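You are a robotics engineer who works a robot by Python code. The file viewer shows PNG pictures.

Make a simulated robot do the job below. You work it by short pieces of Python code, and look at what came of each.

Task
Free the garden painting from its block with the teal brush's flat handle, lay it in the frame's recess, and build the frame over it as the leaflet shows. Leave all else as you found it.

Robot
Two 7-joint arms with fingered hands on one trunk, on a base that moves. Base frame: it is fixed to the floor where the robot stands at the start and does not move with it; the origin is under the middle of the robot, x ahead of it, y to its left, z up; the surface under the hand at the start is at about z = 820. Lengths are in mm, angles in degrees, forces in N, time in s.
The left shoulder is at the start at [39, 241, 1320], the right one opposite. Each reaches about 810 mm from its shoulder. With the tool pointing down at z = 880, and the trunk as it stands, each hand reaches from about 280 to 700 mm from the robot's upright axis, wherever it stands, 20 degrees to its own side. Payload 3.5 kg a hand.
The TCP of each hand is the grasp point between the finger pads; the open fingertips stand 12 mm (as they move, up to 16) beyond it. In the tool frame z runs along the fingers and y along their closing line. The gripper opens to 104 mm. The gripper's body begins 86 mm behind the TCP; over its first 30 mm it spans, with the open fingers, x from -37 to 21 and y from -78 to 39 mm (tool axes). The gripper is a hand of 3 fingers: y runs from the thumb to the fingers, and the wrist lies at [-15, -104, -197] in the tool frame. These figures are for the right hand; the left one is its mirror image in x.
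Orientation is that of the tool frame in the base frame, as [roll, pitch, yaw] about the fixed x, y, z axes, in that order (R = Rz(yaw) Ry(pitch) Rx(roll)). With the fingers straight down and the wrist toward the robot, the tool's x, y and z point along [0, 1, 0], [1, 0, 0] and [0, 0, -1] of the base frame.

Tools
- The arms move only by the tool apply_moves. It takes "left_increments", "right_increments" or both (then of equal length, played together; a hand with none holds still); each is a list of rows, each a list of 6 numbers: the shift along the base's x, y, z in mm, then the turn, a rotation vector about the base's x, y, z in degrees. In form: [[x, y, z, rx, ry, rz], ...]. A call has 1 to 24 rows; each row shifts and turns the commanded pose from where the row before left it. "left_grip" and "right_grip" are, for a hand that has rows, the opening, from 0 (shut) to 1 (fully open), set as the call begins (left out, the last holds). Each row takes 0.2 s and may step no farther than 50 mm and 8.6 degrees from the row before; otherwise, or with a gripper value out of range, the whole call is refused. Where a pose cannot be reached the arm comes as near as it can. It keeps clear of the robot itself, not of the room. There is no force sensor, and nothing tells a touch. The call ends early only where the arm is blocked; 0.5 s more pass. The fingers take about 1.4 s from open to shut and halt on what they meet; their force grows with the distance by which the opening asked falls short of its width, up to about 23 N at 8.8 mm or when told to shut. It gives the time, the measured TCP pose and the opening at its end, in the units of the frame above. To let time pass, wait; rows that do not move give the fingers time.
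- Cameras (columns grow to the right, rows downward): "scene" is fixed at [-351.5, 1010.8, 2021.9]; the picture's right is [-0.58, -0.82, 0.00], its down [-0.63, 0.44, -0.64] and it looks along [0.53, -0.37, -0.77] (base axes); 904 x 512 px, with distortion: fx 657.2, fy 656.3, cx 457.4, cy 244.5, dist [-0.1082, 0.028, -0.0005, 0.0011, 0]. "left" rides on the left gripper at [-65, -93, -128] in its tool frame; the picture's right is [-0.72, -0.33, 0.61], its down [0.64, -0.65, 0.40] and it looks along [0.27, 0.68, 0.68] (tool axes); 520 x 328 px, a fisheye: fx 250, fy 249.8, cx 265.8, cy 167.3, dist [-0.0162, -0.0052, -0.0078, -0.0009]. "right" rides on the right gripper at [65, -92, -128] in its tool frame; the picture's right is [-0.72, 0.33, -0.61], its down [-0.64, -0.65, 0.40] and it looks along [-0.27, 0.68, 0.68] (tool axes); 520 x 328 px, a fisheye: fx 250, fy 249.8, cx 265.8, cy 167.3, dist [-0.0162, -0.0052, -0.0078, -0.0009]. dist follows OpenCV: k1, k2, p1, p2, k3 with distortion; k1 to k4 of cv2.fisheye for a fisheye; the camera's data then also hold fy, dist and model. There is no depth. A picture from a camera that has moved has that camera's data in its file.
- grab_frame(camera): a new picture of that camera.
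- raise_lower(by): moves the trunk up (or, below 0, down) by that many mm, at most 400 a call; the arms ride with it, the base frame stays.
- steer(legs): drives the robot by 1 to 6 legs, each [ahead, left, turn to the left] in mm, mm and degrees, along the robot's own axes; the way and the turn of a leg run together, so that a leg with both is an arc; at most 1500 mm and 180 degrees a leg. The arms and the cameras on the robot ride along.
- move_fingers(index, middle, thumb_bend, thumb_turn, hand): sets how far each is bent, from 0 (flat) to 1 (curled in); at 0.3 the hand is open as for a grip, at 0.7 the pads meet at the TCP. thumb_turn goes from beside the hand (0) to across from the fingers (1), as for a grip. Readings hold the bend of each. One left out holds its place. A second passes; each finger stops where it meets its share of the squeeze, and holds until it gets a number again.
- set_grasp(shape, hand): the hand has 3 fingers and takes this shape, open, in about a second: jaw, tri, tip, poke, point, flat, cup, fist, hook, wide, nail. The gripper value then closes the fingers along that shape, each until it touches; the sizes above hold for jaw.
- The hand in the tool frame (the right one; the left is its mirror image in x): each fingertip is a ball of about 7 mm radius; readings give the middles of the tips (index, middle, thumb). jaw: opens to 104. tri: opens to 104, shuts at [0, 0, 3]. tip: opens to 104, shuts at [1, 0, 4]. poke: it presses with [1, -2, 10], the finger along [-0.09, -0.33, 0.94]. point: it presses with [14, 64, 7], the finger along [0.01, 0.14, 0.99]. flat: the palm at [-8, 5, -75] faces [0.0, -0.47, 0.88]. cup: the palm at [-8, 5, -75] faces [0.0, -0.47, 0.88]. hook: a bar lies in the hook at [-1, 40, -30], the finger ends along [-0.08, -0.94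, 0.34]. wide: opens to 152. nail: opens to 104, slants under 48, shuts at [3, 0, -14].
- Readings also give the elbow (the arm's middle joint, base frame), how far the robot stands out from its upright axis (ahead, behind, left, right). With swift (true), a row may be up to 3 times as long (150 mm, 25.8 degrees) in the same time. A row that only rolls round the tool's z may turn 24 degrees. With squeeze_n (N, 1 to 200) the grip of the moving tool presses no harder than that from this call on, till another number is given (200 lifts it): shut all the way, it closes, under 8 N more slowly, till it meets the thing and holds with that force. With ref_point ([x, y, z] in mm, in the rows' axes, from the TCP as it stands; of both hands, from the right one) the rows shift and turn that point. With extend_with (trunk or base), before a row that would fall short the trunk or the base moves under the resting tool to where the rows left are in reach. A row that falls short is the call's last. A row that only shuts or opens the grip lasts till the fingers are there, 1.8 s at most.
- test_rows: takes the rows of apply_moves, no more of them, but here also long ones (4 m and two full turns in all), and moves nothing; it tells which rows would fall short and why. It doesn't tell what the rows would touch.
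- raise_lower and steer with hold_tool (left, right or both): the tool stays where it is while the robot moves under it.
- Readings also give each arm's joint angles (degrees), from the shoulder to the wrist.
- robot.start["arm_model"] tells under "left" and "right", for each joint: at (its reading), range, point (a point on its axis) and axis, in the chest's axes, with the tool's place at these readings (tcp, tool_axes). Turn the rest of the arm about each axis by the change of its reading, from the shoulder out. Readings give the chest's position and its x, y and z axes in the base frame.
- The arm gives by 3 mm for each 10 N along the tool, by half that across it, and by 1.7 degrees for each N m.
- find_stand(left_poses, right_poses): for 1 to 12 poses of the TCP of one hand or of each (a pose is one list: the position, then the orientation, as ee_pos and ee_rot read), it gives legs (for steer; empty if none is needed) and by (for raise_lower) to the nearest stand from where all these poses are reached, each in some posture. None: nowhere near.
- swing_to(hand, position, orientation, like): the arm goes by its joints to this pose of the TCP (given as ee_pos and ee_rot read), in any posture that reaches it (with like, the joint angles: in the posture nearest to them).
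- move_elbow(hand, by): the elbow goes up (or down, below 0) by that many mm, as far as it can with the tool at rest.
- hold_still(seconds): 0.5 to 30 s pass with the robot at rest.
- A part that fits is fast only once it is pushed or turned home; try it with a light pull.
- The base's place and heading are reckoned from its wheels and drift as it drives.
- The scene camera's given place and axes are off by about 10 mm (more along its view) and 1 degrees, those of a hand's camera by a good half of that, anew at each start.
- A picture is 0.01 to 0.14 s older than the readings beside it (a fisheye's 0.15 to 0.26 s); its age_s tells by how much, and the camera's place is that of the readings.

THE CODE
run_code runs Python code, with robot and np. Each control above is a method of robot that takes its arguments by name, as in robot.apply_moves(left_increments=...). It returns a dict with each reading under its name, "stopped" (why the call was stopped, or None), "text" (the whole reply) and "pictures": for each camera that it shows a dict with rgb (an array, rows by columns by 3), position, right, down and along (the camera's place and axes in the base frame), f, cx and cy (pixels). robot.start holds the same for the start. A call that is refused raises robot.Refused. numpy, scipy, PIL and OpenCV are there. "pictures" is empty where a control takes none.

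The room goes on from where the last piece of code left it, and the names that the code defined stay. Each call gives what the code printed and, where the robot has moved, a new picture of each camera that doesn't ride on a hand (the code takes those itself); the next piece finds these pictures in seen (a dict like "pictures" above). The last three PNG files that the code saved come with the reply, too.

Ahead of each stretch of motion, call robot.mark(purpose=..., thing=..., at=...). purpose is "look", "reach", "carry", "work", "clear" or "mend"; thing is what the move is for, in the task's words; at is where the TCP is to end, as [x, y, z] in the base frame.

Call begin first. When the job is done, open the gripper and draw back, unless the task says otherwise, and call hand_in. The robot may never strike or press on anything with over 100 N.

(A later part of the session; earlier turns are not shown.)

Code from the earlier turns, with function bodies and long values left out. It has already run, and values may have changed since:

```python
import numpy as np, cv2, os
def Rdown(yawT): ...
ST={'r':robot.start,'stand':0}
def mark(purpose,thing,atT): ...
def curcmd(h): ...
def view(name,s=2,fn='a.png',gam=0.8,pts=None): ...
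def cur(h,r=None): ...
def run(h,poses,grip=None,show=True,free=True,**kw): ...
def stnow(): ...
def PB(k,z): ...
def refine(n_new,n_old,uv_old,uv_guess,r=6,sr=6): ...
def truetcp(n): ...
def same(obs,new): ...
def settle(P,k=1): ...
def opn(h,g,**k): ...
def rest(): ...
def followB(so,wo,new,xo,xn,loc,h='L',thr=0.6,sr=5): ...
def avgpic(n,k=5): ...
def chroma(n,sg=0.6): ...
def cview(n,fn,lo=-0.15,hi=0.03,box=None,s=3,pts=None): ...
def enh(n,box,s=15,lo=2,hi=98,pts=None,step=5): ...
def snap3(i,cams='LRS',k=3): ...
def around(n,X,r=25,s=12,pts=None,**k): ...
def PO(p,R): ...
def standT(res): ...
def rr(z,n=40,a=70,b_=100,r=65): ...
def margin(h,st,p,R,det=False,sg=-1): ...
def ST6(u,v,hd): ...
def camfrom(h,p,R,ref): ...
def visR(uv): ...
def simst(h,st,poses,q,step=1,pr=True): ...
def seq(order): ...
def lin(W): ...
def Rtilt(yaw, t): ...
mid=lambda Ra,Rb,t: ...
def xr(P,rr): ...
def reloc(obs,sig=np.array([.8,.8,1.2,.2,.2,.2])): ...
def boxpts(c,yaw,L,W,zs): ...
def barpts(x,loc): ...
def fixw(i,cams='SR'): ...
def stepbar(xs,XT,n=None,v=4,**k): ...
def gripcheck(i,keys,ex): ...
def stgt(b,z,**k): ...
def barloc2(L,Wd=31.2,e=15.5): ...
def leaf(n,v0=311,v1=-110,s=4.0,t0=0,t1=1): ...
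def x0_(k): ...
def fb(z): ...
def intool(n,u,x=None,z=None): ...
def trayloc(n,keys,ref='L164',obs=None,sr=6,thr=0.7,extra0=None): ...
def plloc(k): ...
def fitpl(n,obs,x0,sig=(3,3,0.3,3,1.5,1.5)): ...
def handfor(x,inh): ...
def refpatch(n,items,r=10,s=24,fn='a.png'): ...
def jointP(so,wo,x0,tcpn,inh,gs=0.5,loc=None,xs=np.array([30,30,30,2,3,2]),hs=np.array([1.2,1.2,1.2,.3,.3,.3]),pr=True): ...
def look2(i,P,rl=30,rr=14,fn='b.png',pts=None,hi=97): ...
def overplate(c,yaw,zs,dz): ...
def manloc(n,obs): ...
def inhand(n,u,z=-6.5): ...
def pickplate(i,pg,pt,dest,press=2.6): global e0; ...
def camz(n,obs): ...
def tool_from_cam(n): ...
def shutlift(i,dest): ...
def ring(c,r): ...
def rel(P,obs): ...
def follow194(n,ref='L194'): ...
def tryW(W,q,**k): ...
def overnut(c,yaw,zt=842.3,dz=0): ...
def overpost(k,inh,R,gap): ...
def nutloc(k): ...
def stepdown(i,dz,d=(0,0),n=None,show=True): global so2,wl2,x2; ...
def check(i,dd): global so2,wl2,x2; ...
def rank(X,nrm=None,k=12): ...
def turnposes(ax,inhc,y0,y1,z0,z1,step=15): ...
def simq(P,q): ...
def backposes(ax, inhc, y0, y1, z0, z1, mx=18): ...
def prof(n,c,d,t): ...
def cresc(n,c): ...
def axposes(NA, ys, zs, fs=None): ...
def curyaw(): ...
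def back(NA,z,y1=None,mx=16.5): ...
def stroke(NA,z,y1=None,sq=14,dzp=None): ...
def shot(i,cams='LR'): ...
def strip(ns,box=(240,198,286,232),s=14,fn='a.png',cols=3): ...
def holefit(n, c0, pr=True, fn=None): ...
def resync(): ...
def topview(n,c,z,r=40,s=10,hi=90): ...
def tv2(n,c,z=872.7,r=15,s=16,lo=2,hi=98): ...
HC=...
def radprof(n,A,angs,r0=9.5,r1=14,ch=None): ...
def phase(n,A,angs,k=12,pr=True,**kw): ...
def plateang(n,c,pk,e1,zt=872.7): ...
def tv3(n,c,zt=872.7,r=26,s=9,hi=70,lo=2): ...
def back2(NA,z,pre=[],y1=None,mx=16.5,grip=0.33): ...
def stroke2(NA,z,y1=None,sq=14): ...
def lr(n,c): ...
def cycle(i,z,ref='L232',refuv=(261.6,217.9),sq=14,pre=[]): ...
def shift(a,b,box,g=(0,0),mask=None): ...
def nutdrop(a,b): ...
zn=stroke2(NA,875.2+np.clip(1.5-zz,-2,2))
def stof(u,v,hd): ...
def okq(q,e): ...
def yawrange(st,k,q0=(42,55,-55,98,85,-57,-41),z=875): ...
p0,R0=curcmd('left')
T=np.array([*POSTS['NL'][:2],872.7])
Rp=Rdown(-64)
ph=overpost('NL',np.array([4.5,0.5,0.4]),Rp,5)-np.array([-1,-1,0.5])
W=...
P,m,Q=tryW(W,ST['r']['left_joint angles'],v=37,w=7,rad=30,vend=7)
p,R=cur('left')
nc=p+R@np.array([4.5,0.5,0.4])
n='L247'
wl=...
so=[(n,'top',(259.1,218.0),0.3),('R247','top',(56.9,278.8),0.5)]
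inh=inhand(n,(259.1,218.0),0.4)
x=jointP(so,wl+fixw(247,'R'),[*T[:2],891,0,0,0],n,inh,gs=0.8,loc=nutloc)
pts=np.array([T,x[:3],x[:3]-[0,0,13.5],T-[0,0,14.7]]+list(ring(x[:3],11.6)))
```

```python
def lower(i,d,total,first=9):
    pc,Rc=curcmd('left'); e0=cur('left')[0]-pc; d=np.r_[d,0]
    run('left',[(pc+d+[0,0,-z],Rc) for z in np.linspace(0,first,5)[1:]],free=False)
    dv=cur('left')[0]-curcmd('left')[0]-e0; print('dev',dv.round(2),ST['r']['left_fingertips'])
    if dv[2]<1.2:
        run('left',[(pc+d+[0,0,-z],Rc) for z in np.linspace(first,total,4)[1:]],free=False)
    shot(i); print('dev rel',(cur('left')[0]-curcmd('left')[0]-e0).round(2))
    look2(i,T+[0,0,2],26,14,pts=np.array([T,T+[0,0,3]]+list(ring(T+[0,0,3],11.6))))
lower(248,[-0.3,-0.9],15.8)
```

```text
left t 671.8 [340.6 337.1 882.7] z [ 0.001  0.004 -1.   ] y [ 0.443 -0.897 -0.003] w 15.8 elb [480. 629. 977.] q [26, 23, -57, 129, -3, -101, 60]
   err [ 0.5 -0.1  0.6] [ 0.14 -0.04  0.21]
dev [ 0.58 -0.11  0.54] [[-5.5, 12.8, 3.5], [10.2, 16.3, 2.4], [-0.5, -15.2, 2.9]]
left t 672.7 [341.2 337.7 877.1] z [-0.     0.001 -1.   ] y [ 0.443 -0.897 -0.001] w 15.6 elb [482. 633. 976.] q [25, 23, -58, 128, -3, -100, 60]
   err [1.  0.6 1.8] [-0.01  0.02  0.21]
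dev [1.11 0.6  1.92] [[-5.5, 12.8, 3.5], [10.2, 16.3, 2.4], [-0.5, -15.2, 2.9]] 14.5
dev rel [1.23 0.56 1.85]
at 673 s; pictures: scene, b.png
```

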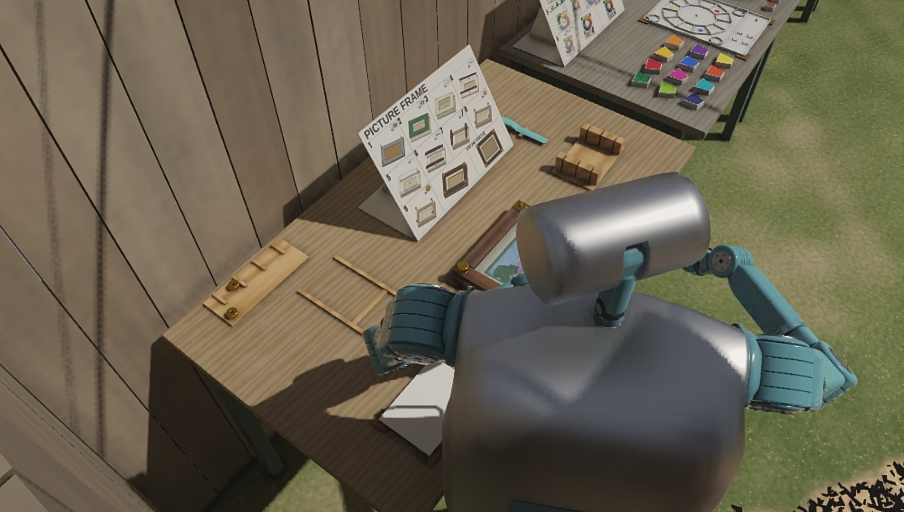

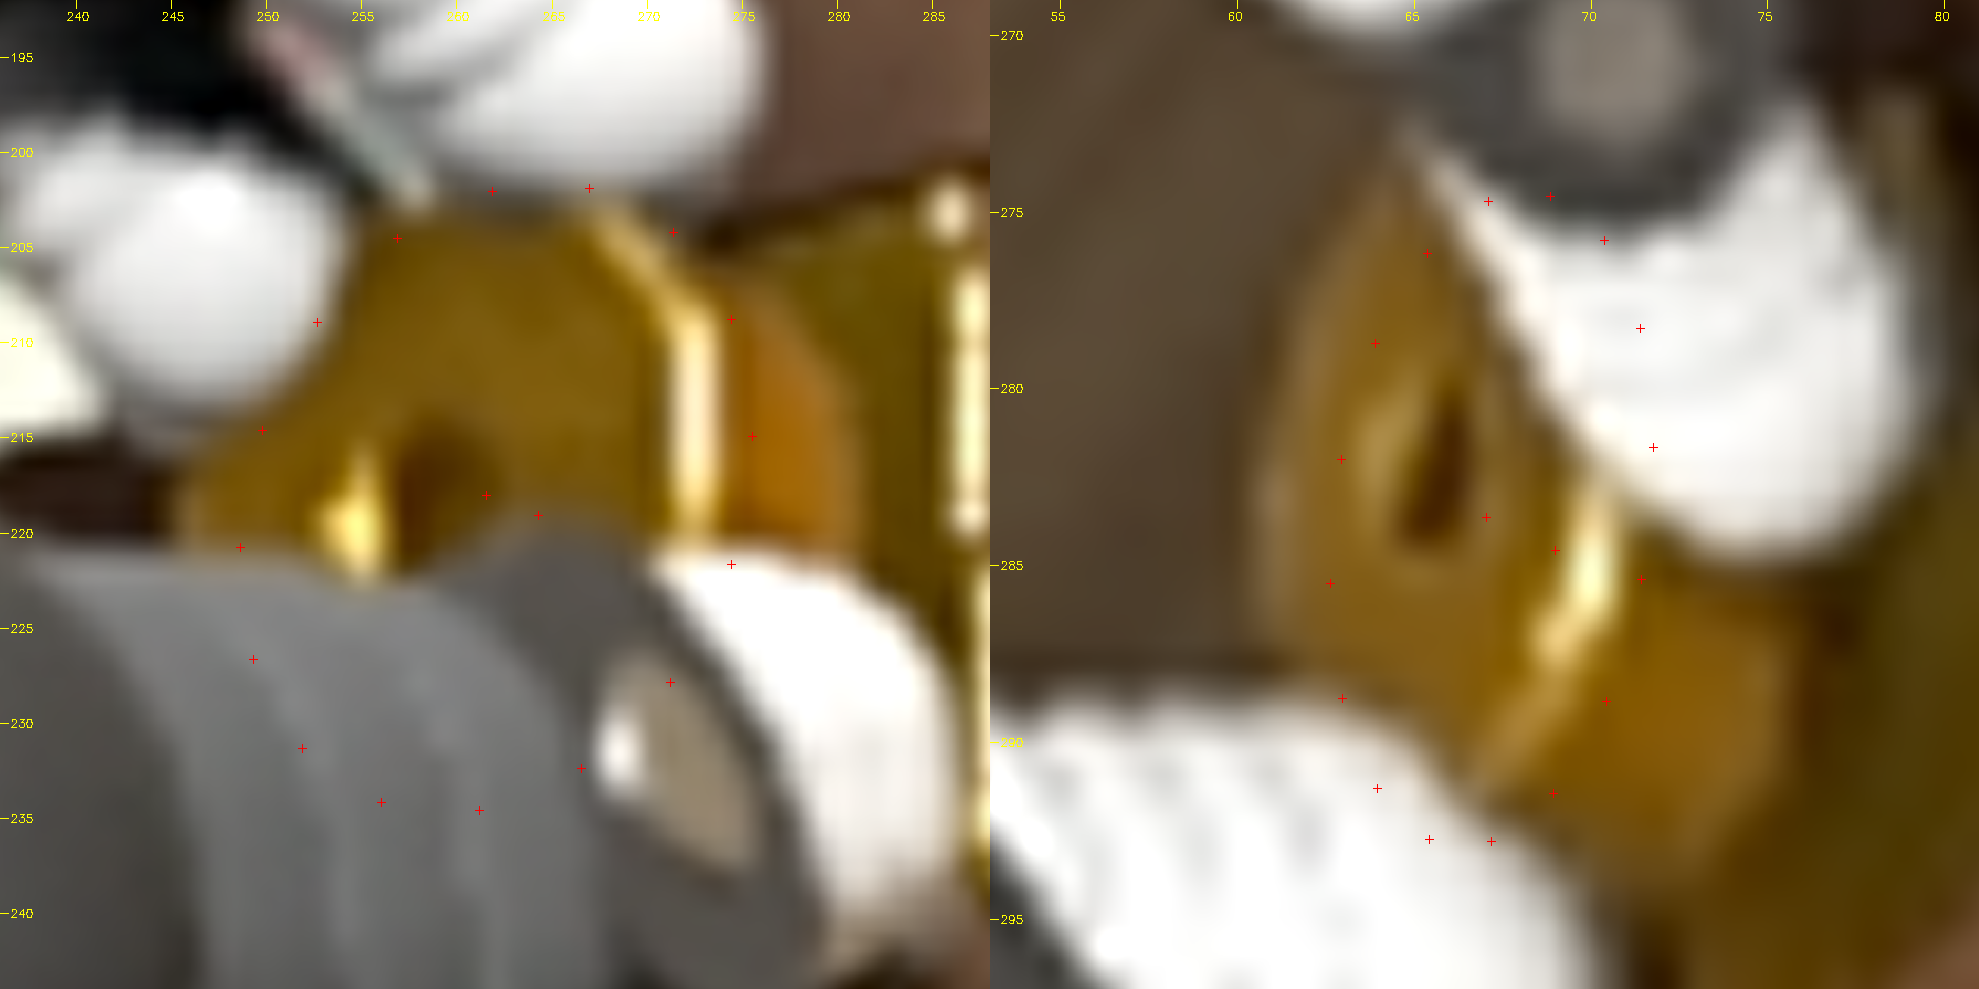

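```python
pc,Rc=curcmd('left'); print(pc)
BIAS=np.zeros(3); inhc=np.array([4.5,0.3,0])
NA=dict(ax0=np.array([344.8,339.1]),ax1=np.array([344.8,339.6]),ya=-64,yb=-240,dz=0.0)
def stroke3(NA,z,y1=None,sq=14,grip=0):
    y0=curyaw(); y1=NA['yb'] if y1 is None else y1
    n=int(np.ceil(abs(y1-y0)/8.3)); ys=np.linspace(y0,y1,n+1); zs=z-1.0*(y0-ys)/360
    P=[(p-BIAS,R) for p,R in axposes(NA,ys,zs)]
    if grip is None: P=P[1:]
    qe,m=simst('left',stnow(),P,ST['r']['left_joint angles'],pr=False); assert m[0]>4 and m[3]>85,m
    mark('work','nut',P[-1][0]); r=run('left',P,grip=grip,free=False,squeeze_n=sq); return zs[-1]
def curyaw():
    R=curcmd('left')[1]; y=np.degrees(np.arctan2(R[1,1],R[0,1])); return y-360 if y>45 else y
stroke3(NA,pc[2],grip=None); shot(249)
view('L249',3,'a.png')
look2(249,T+[0,0,2],26,14,pts=np.array([T,T+[0,0,3]]+list(ring(T+[0,0,3],11.6))))
```

```text
[340.12635935 337.17396096 875.26875702]
left t 677.9 [349.5 341.9 877. ] z [-0.006  0.001 -1.   ] y [-0.509  0.861  0.004] w 14.2 elb [ 523.  487. 1099.] q [66, 19, -77, 81, 96, -103, -112]
   err [0.6 0.3 2.2] [0.07 0.36 0.6 ]
dev [0.51 0.22 2.35] [[-5.5, 12.8, 3.5], [11.2, 15.1, 3.3], [-1.1, -15.8, 2.4]] 14.2
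at 678 s; pictures: scene, a.png, b.png
```

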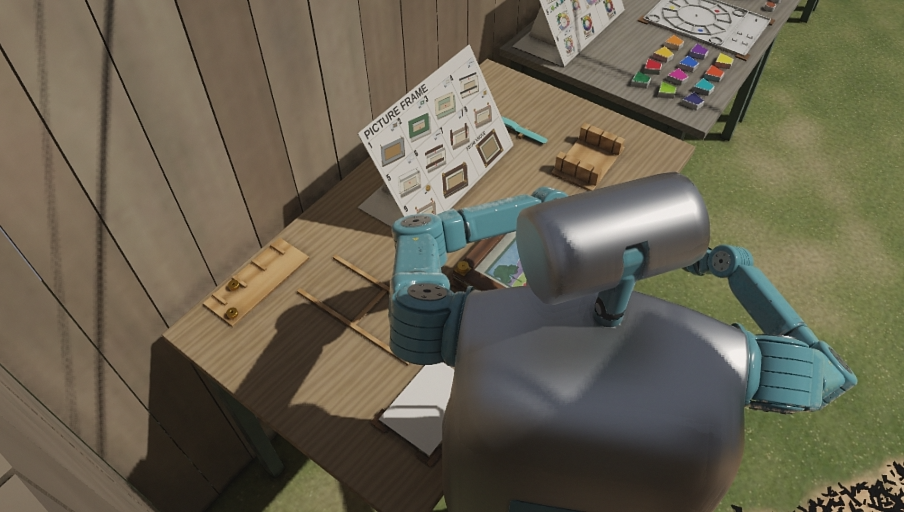

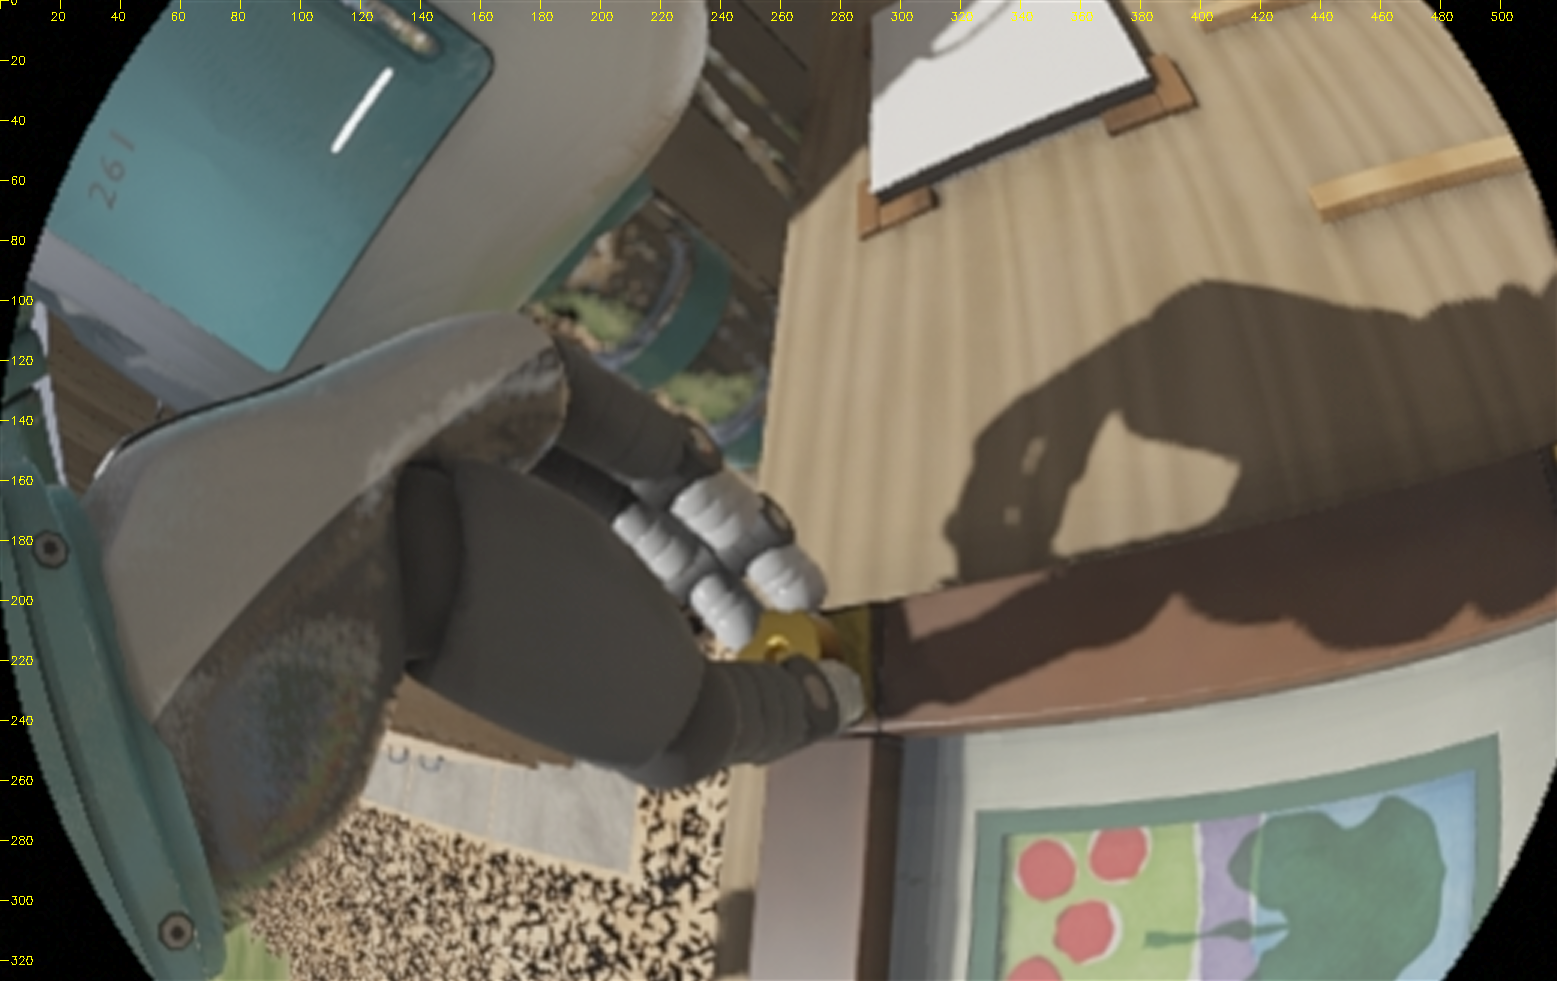

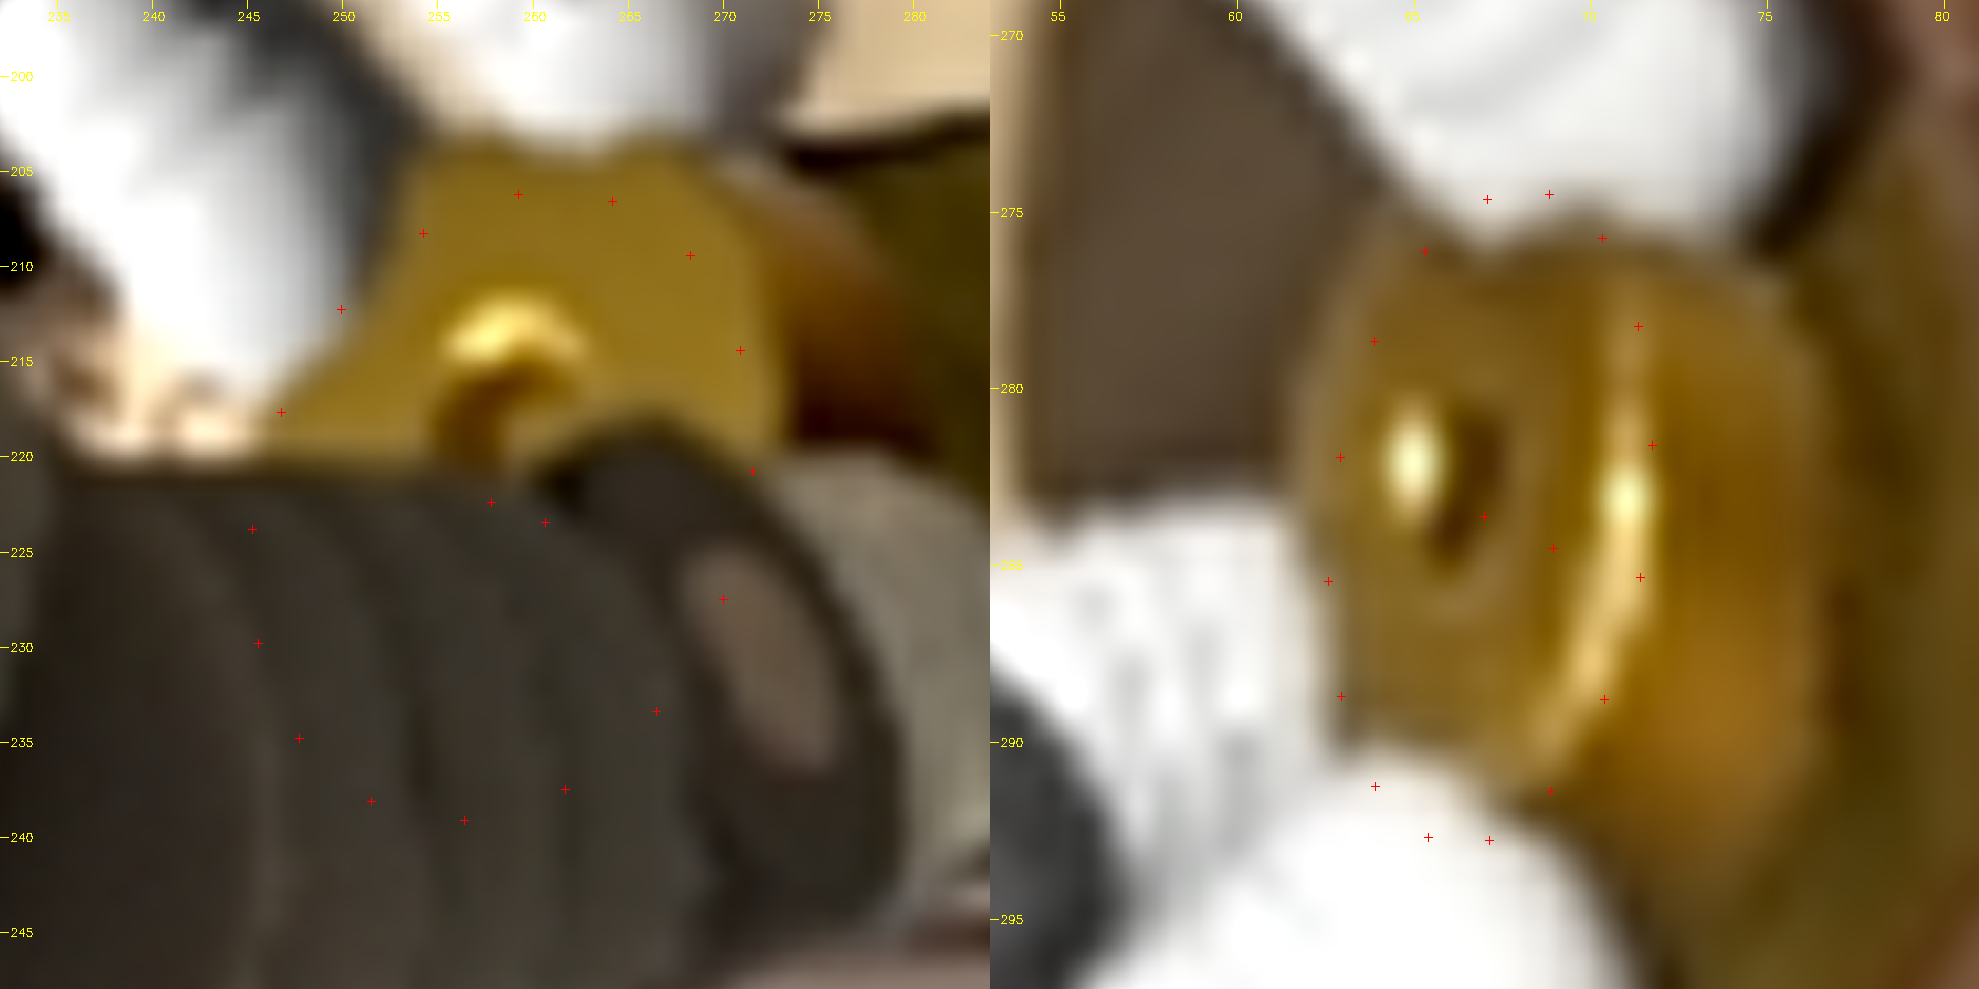

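```python
def back2(NA,z,pre=[],y1=None,mx=17,grip=0.33):
    pc,Rc=curcmd('left'); y0=curyaw(); y1=NA['ya'] if y1 is None else y1
    pe,Re=axposes(NA,[y1],[z])[0]; pe=pe-BIAS; c=np.r_[(np.array(NA['ax0'])+np.array(NA['ax1']))[:2]/2-BIAS[:2],pe[2]+1]
    mid=abs(y1-y0)-26; n=int(np.ceil(mid/mx)); w=np.ones(n); w[0]=w[-1]=0.8; w=w/w.sum()*mid
    p0=pc+pre[-1] if len(pre) else pc
    ys=y0+np.cumsum(np.r_[5,8,w,8,5]); ps=[(p0+c)/2,c]+[c]*n+[(pe+c)/2,pe]
    P=([(pc+x,Rc) for x in pre] if len(pre) else [(pc,Rc)])+[(p.copy(),Rdown(y)) for p,y in zip(ps,ys)]
    qe,m=simst('left',stnow(),P,ST['r']['left_joint angles'],pr=False); assert m[0]>4 and m[3]>85,m
    mark('reach','nut',pe); return run('left',P,grip=grip,free=False)
inhc=np.array([4.2,0.2,0])
back2(NA,877.0,pre=[np.array([0,0,1.5]),np.array([0,0,2.5])]); shot(250)
look2(250,T+[0,0,2],26,14,pts=np.array([T,T+[0,0,3]]+list(ring(T+[0,0,3],11.6))))
```

```text
left t 681.8 [341.5 337.6 877.5] z [-0.001 -0.004 -1.   ] y [ 0.444 -0.896  0.003] w 33.5 elb [491. 628. 982.] q [28, 25, -60, 128, -2, -100, 64]
   err [0.6 0.2 0.5] [-0.26  0.07  0.33]
dev [0.27 0.25 0.7 ] [[-5.4, 23.9, 4.5], [10.3, 23.7, 3.8], [-0.1, -25.0, 2.9]] 33.5
at 682 s; pictures: scene, b.png
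```

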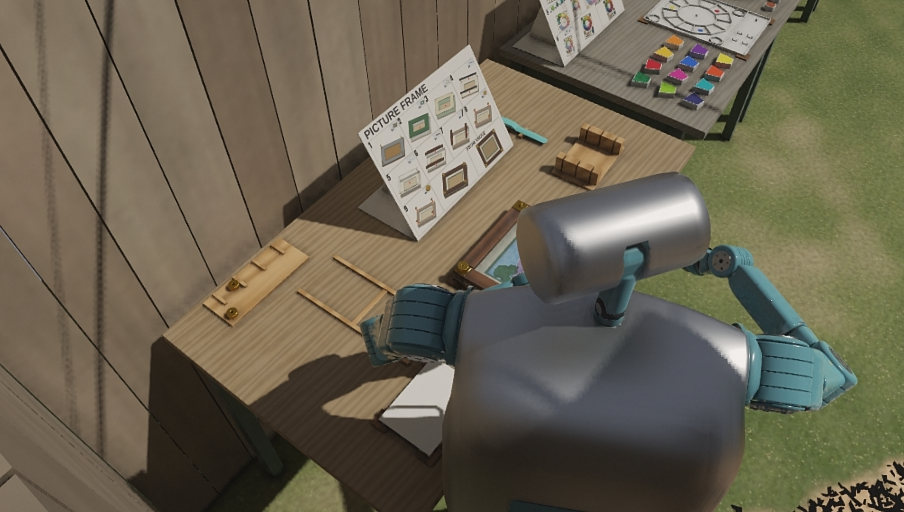

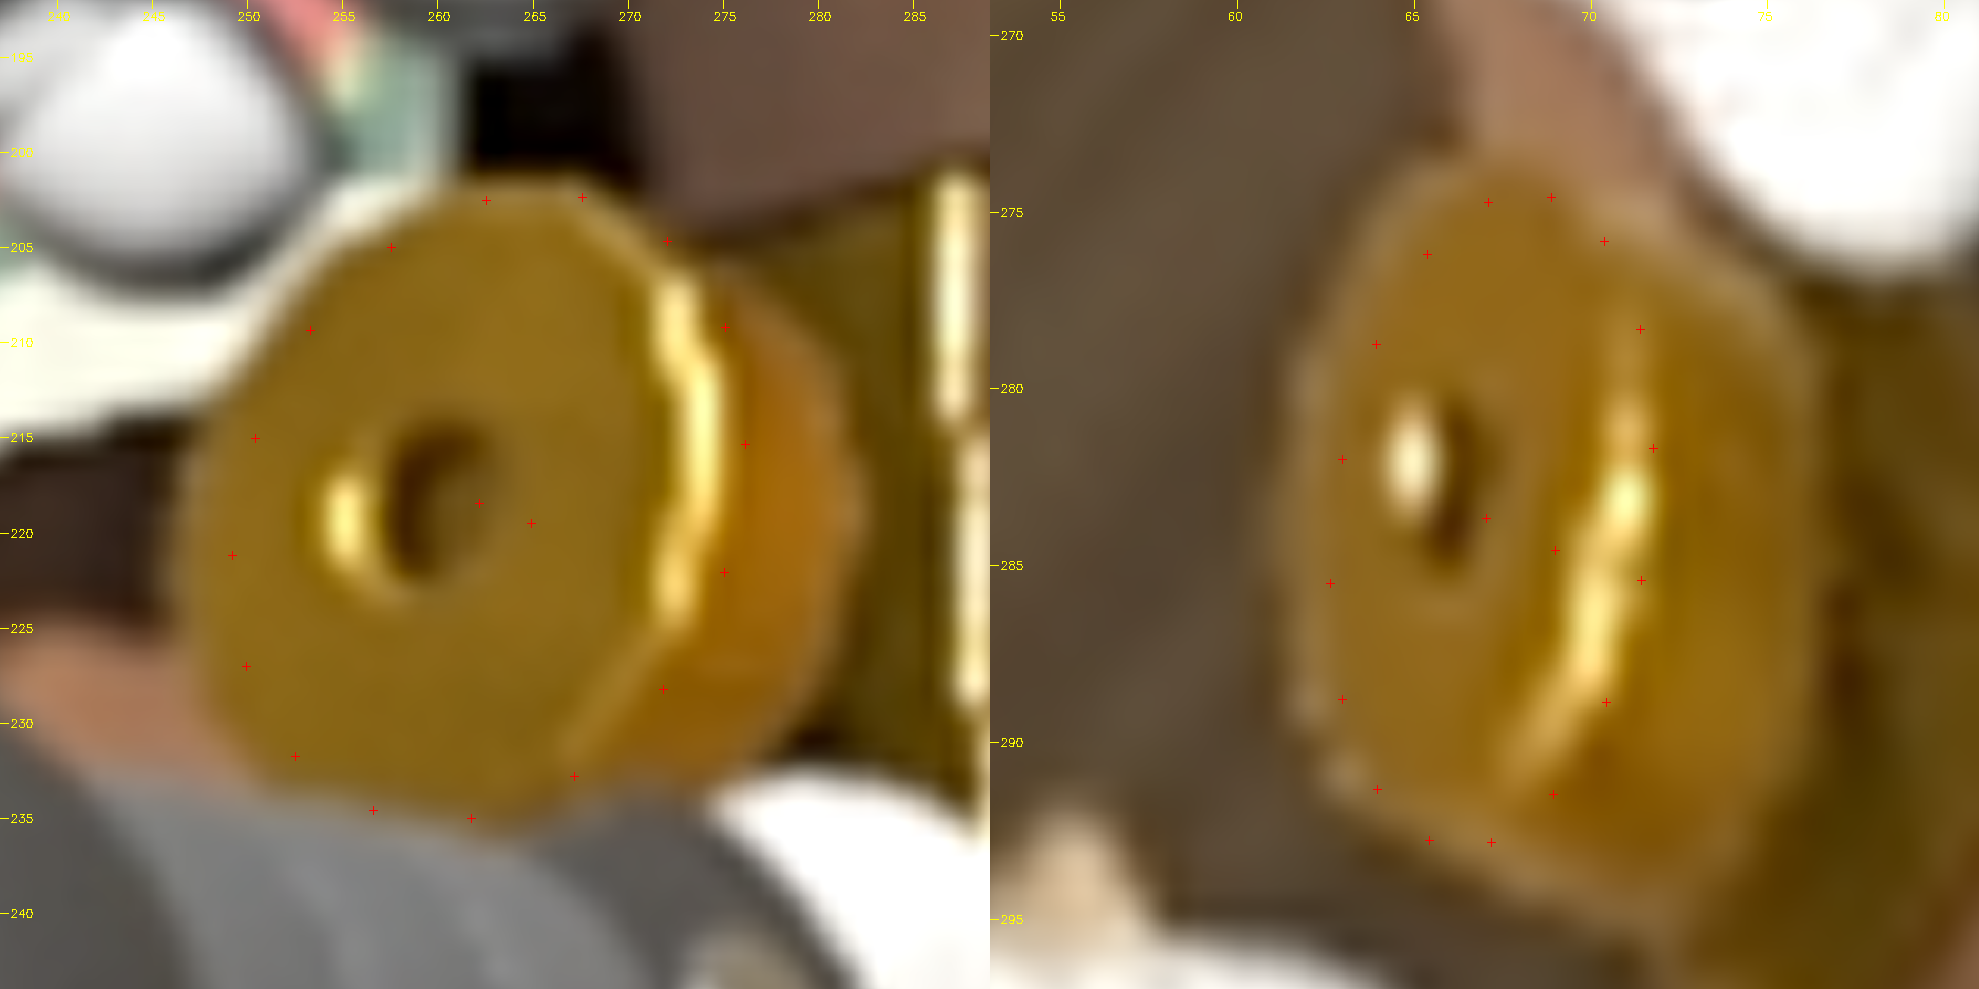

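```python
IDX=[250]
def nxt(): IDX[0]+=1; return IDX[0]
def findnut(n,ref,refuv,r=13):
    return refine(n,ref,refuv,(259,218),r=r,sr=7)
def gripfix(n,uv,zt=1.0):
    # shift of the TCP (table frame) that brings the nut to its place between the fingers; sideways (y) place taken as right
    z=min(np.arange(-8,8,0.1),key=lambda z_: (inhand(n,uv,z_)[1]-inhc[1])**2+0.3*(inhand(n,uv,z_)[0]-inhc[0])**2+0.1*(z_-zt)**2)
    h=inhand(n,uv,z); R=cur('left')[1]; return R@(h-[inhc[0],inhc[1],zt]),h
def cycles(k,refB,refE,zt=1.0,sq=14,y1=None):
    global BIAS,zn
    out=[]
    for _ in range(k):
        n='L%d'%IDX[0]; uv,sc=findnut(n,*refB); HC[n]=uv; dv,h=gripfix(n,uv,zt); print(n,'grip',uv,round(sc,2),h.round(1),'fix',dv.round(1))
        if sc<0.6 or np.abs(dv).max()>4: print('CHECK'); break
        BIAS=BIAS-dv*[0.6,0.6,1.0]
        zn=stroke3(NA,zn,sq=sq,y1=y1); i=nxt(); shot(i,'L'); n='L%d'%i; uv,sc=findnut(n,*refE,r=9); HC[n]=uv; print(n,'end',uv,round(sc,2)); out.append(i)
        r=ST['r']; skid=r['left_grip_width']<11.5 or r['left_fingertips'][2][1]>-11
        if skid: print('SKID'); break
        back2(NA,zn,pre=[np.array([0,0,1.0])]); i=nxt(); shot(i); out.append(i)
    return out
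zn=877.0; NA['dz']=0.3; refB=('L250',(260.0,218.3)); refE=('L249',(259.0,218.5))
o=cycles(3,refB,refE)
strip(['L%d'%i for i in [250]+o[1::2]],(240,195,296,240),8.8,'a.png',4); strip(['R%d'%i for i in [250]+o[1::2]],(55,268,88,300),15,'b.png',4); strip(['L249']+['L%d'%i for i in o[0::2]],(240,195,296,240),8.8,'c.png',4)
```

```text
L250 grip (260.0, 218.25) 1.0 [4.2 0.2 1.3] fix [-0.1  0.  -0.3]
left t 688.2 [349.9 342.8 876.8] z [-0.003  0.006 -1.   ] y [-0.504  0.864  0.007] w 15.6 elb [ 523.  488. 1104.] q [67, 19, -80, 81, 97, -102, -113]
   err [1.4 1.3 0.3] [0.34 0.2  0.25]
dev [1.56 1.38 0.38] [[-6.2, 10.0, 4.5], [11.0, 15.6, 3.9], [-0.6, -16.2, 2.3]] 15.5
L251 end (259.25, 220.75) 0.96
left t 691.9 [341.7 337.6 878.5] z [ 0.002 -0.001 -1.   ] y [ 0.443 -0.897  0.002] w 37.0 elb [504. 621. 992.] q [30, 26, -63, 128, 0, -100, 66]
   err [0.8 0.1 2.3] [-0.08 -0.1   0.28]
dev [0.46 0.57 2.26] [[-5.6, 22.9, 4.3], [10.7, 24.9, 4.1], [0.3, -26.3, 2.5]] 37.0
L252 grip (262.25, 217.0) 0.9 [2.6 0.3 2.4] fix [-1.3 -0.8 -1.4]
left t 697.6 [350.2 341.9 875.9] z [-0.007  0.002 -1.   ] y [-0.504  0.863  0.005] w 17.1 elb [ 527.  486. 1112.] q [68, 19, -82, 81, 99, -100, -113]
   err [2.5 0.8 1.2] [0.09 0.38 0.29]
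dev [2.59 0.93 1.14] [[-5.2, 9.3, 3.1], [11.2, 17.2, 3.1], [-0.2, -14.0, 1.9]] 17.7
L253 end (257.25, 219.75) 0.94
left t 701.3 [340.3 336.7 876.2] z [-0.003  0.001 -1.   ] y [ 0.443 -0.897 -0.002] w 35.3 elb [508. 613. 998.] q [33, 27, -65, 128, 2, -100, 69]
   err [ 0.2 -0.2  1.8] [0.04 0.17 0.29]
dev [-0.01  0.26  1.48] [[-5.6, 24.0, 4.1], [11.9, 24.5, 3.0], [0.3, -26.4, 1.8]] 35.3
L254 grip (260.25, 217.75) 0.94 [3.9 0.2 1.3] fix [-0.2 -0.1 -0.3]
left t 707.6 [348.4 341.4 875.5] z [-0.002 -0.001 -1.   ] y [-0.497  0.868  0.   ] w 14.7 elb [ 531.  483. 1119.] q [71, 19, -86, 81, 101, -98, -114]
   err [0.8 0.4 1.6] [-0.03  0.09 -0.18]
dev [0.63 0.44 1.65] [[-5.7, 12.4, 4.1], [10.9, 15.1, 4.4], [-0.1, -16.3, 1.7]] 14.7
L255 end (259.5, 218.75) 0.84
left t 711.3 [339.6 338.1 875.3] z [-0.004  0.001 -1.   ] y [ 0.441 -0.898 -0.003] w 35.3 elb [ 518.  612. 1006.] q [35, 28, -68, 128, 3, -100, 71]
   err [-0.3  1.2  1.8] [0.08 0.22 0.15]
dev [-0.78  1.    2.28] [[-6.2, 23.9, 3.5], [10.7, 25.1, 3.6], [-0.5, -25.1, 3.3]] 35.3
at 712 s; pictures: scene, a.png, b.png, c.png
```

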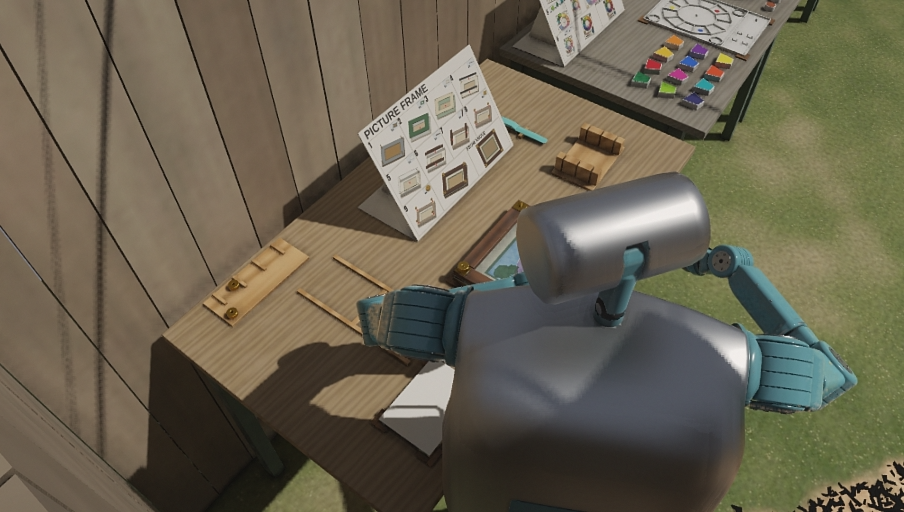

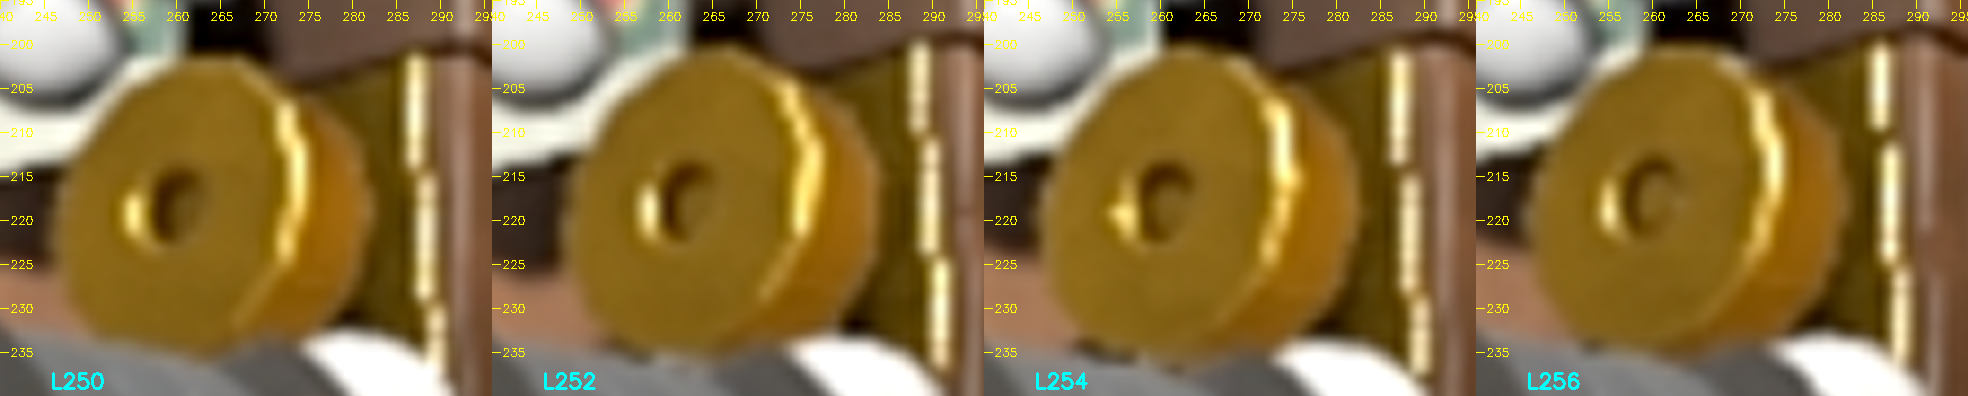

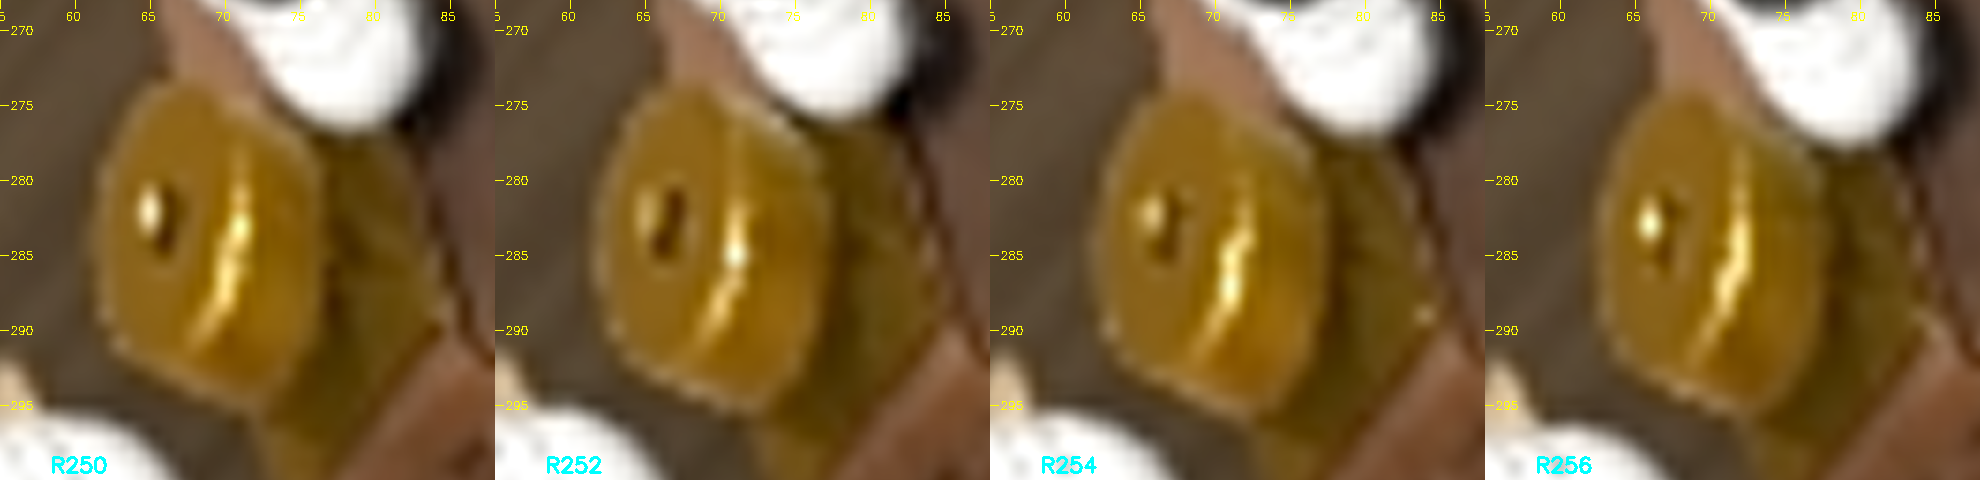

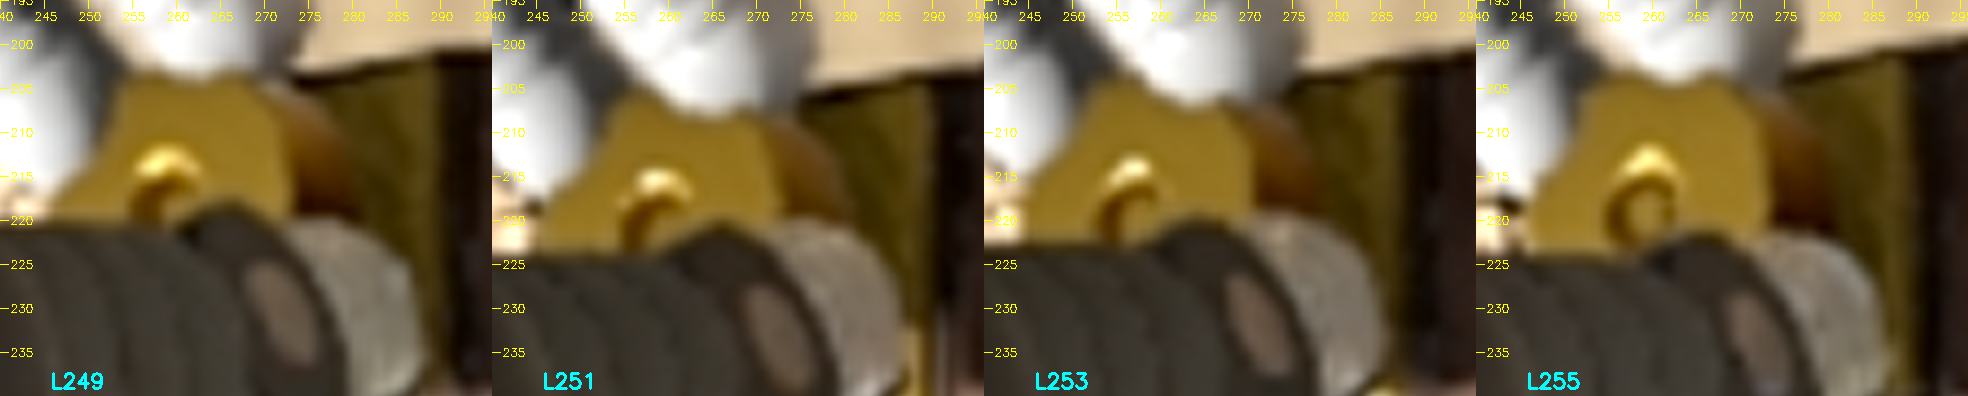

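```python
NA['yb']=-246; NA['ax1']=NA['ax1']+[0.8,0.3]
o=cycles(1,refB,refE)
NA['ya']=-59
o+=cycles(2,refB,refE)
strip(['L%d'%i for i in [256]+o[1::2]],(240,195,296,240),8.8,'a.png',4); strip(['R%d'%i for i in [256]+o[1::2]],(55,268,88,300),15,'b.png',4); strip(['L255']+['L%d'%i for i in o[0::2]],(240,195,296,240),8.8,'c.png',4)
print([shift('R250','R%d'%i,(58,276,79,292),(1,0.5),lambda x,y:(x<64.5)|(x>74)).round(2).tolist() for i in [252,254,256]+o[1::2]])
```

```text
L256 grip (259.75, 217.5) 0.93 [3.8 0.4 0.5] fix [-0.3 -0.4  0.5]
left t 717.4 [349.8 341.7 874.8] z [-0.001 -0.004 -1.   ] y [-0.411  0.911 -0.003] w 15.6 elb [ 523.  474. 1123.] q [72, 18, -87, 80, 101, -100, -118]
   err [1.5 1.  1. ] [-0.24  0.07  0.3 ]
dev [1.44 1.06 0.99] [[-6.0, 11.5, 3.0], [11.7, 15.7, 3.1], [-0.2, -14.8, 2.9]] 15.5
L257 end (258.75, 219.5) 0.95
left t 721.2 [339.6 336.7 875.5] z [-0.001  0.002 -1.   ] y [ 0.443 -0.897 -0.002] w 34.1 elb [ 520.  606. 1010.] q [37, 28, -70, 128, 4, -100, 73]
   err [-0.2  0.1  2. ] [0.1  0.04 0.28]
dev [-0.33  0.37  1.77] [[-6.2, 23.1, 3.4], [11.0, 23.9, 4.0], [-0.4, -25.7, 3.1]] 34.1
L258 grip (260.0, 218.25) 0.96 [4.  0.2 1.3] fix [-0.2 -0.1 -0.3]
left t 727.5 [350.4 341.8 875.4] z [-0.002  0.001 -1.   ] y [-0.412  0.911  0.002] w 14.6 elb [ 524.  471. 1128.] q [73, 18, -89, 80, 102, -98, -118]
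   err [2.1 1.2 2.4] [0.07 0.09 0.33]
dev [2.36 1.19 2.38] [[-6.9, 9.9, 2.7], [12.5, 15.0, 4.0], [-0.3, -14.9, 3.3]] 14.6
L259 end (258.75, 220.5) 0.94
left t 731.6 [340.9 337.1 876.3] z [-0.001 -0.001 -1.   ] y [ 0.524 -0.852  0.001] w 36.9 elb [ 520.  594. 1008.] q [39, 27, -72, 127, 4, -103, 79]
   err [1.  0.8 3.6] [-0.07  0.06  0.62]
dev [0.51 0.97 3.34] [[-6.0, 24.0, 3.6], [10.5, 25.4, 3.5], [-0.7, -26.3, 3.3]] 36.9
L260 grip (260.25, 217.25) 0.67 [3.3 0.4 1.2] fix [-0.7 -0.6 -0.2]
left t 738.5 [350.9 342.1 874.4] z [-0.001  0.001 -1.   ] y [-0.415  0.91   0.001] w 17.2 elb [ 530.  469. 1131.] q [75, 18, -91, 80, 104, -97, -118]
   err [3.1 1.8 2.1] [0.06 0.07 0.5 ]
dev [2.92 1.8  2.15] [[-6.9, 10.5, 3.6], [11.1, 16.6, 3.6], [0.4, -14.6, 1.9]] 17.2
L261 end (258.25, 220.25) 0.91
left t 742.4 [340.2 337.  874.7] z [-0.001  0.004 -1.   ] y [ 0.524 -0.852 -0.004] w 35.3 elb [ 523.  591. 1020.] q [41, 27, -74, 127, 5, -103, 81]
   err [0.8 1.1 2.7] [0.22 0.07 0.58]
dev [0.4  1.09 2.78] [[-6.3, 23.8, 4.2], [10.9, 23.0, 3.9], [0.2, -24.2, 2.2]] 35.3
[[0.44, -0.47], [0.76, 0.24], [0.89, 1.13], [1.27, 0.7], [1.52, -0.57], [1.97, -0.48]]
at 743 s; pictures: scene, a.png, b.png, c.png
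```

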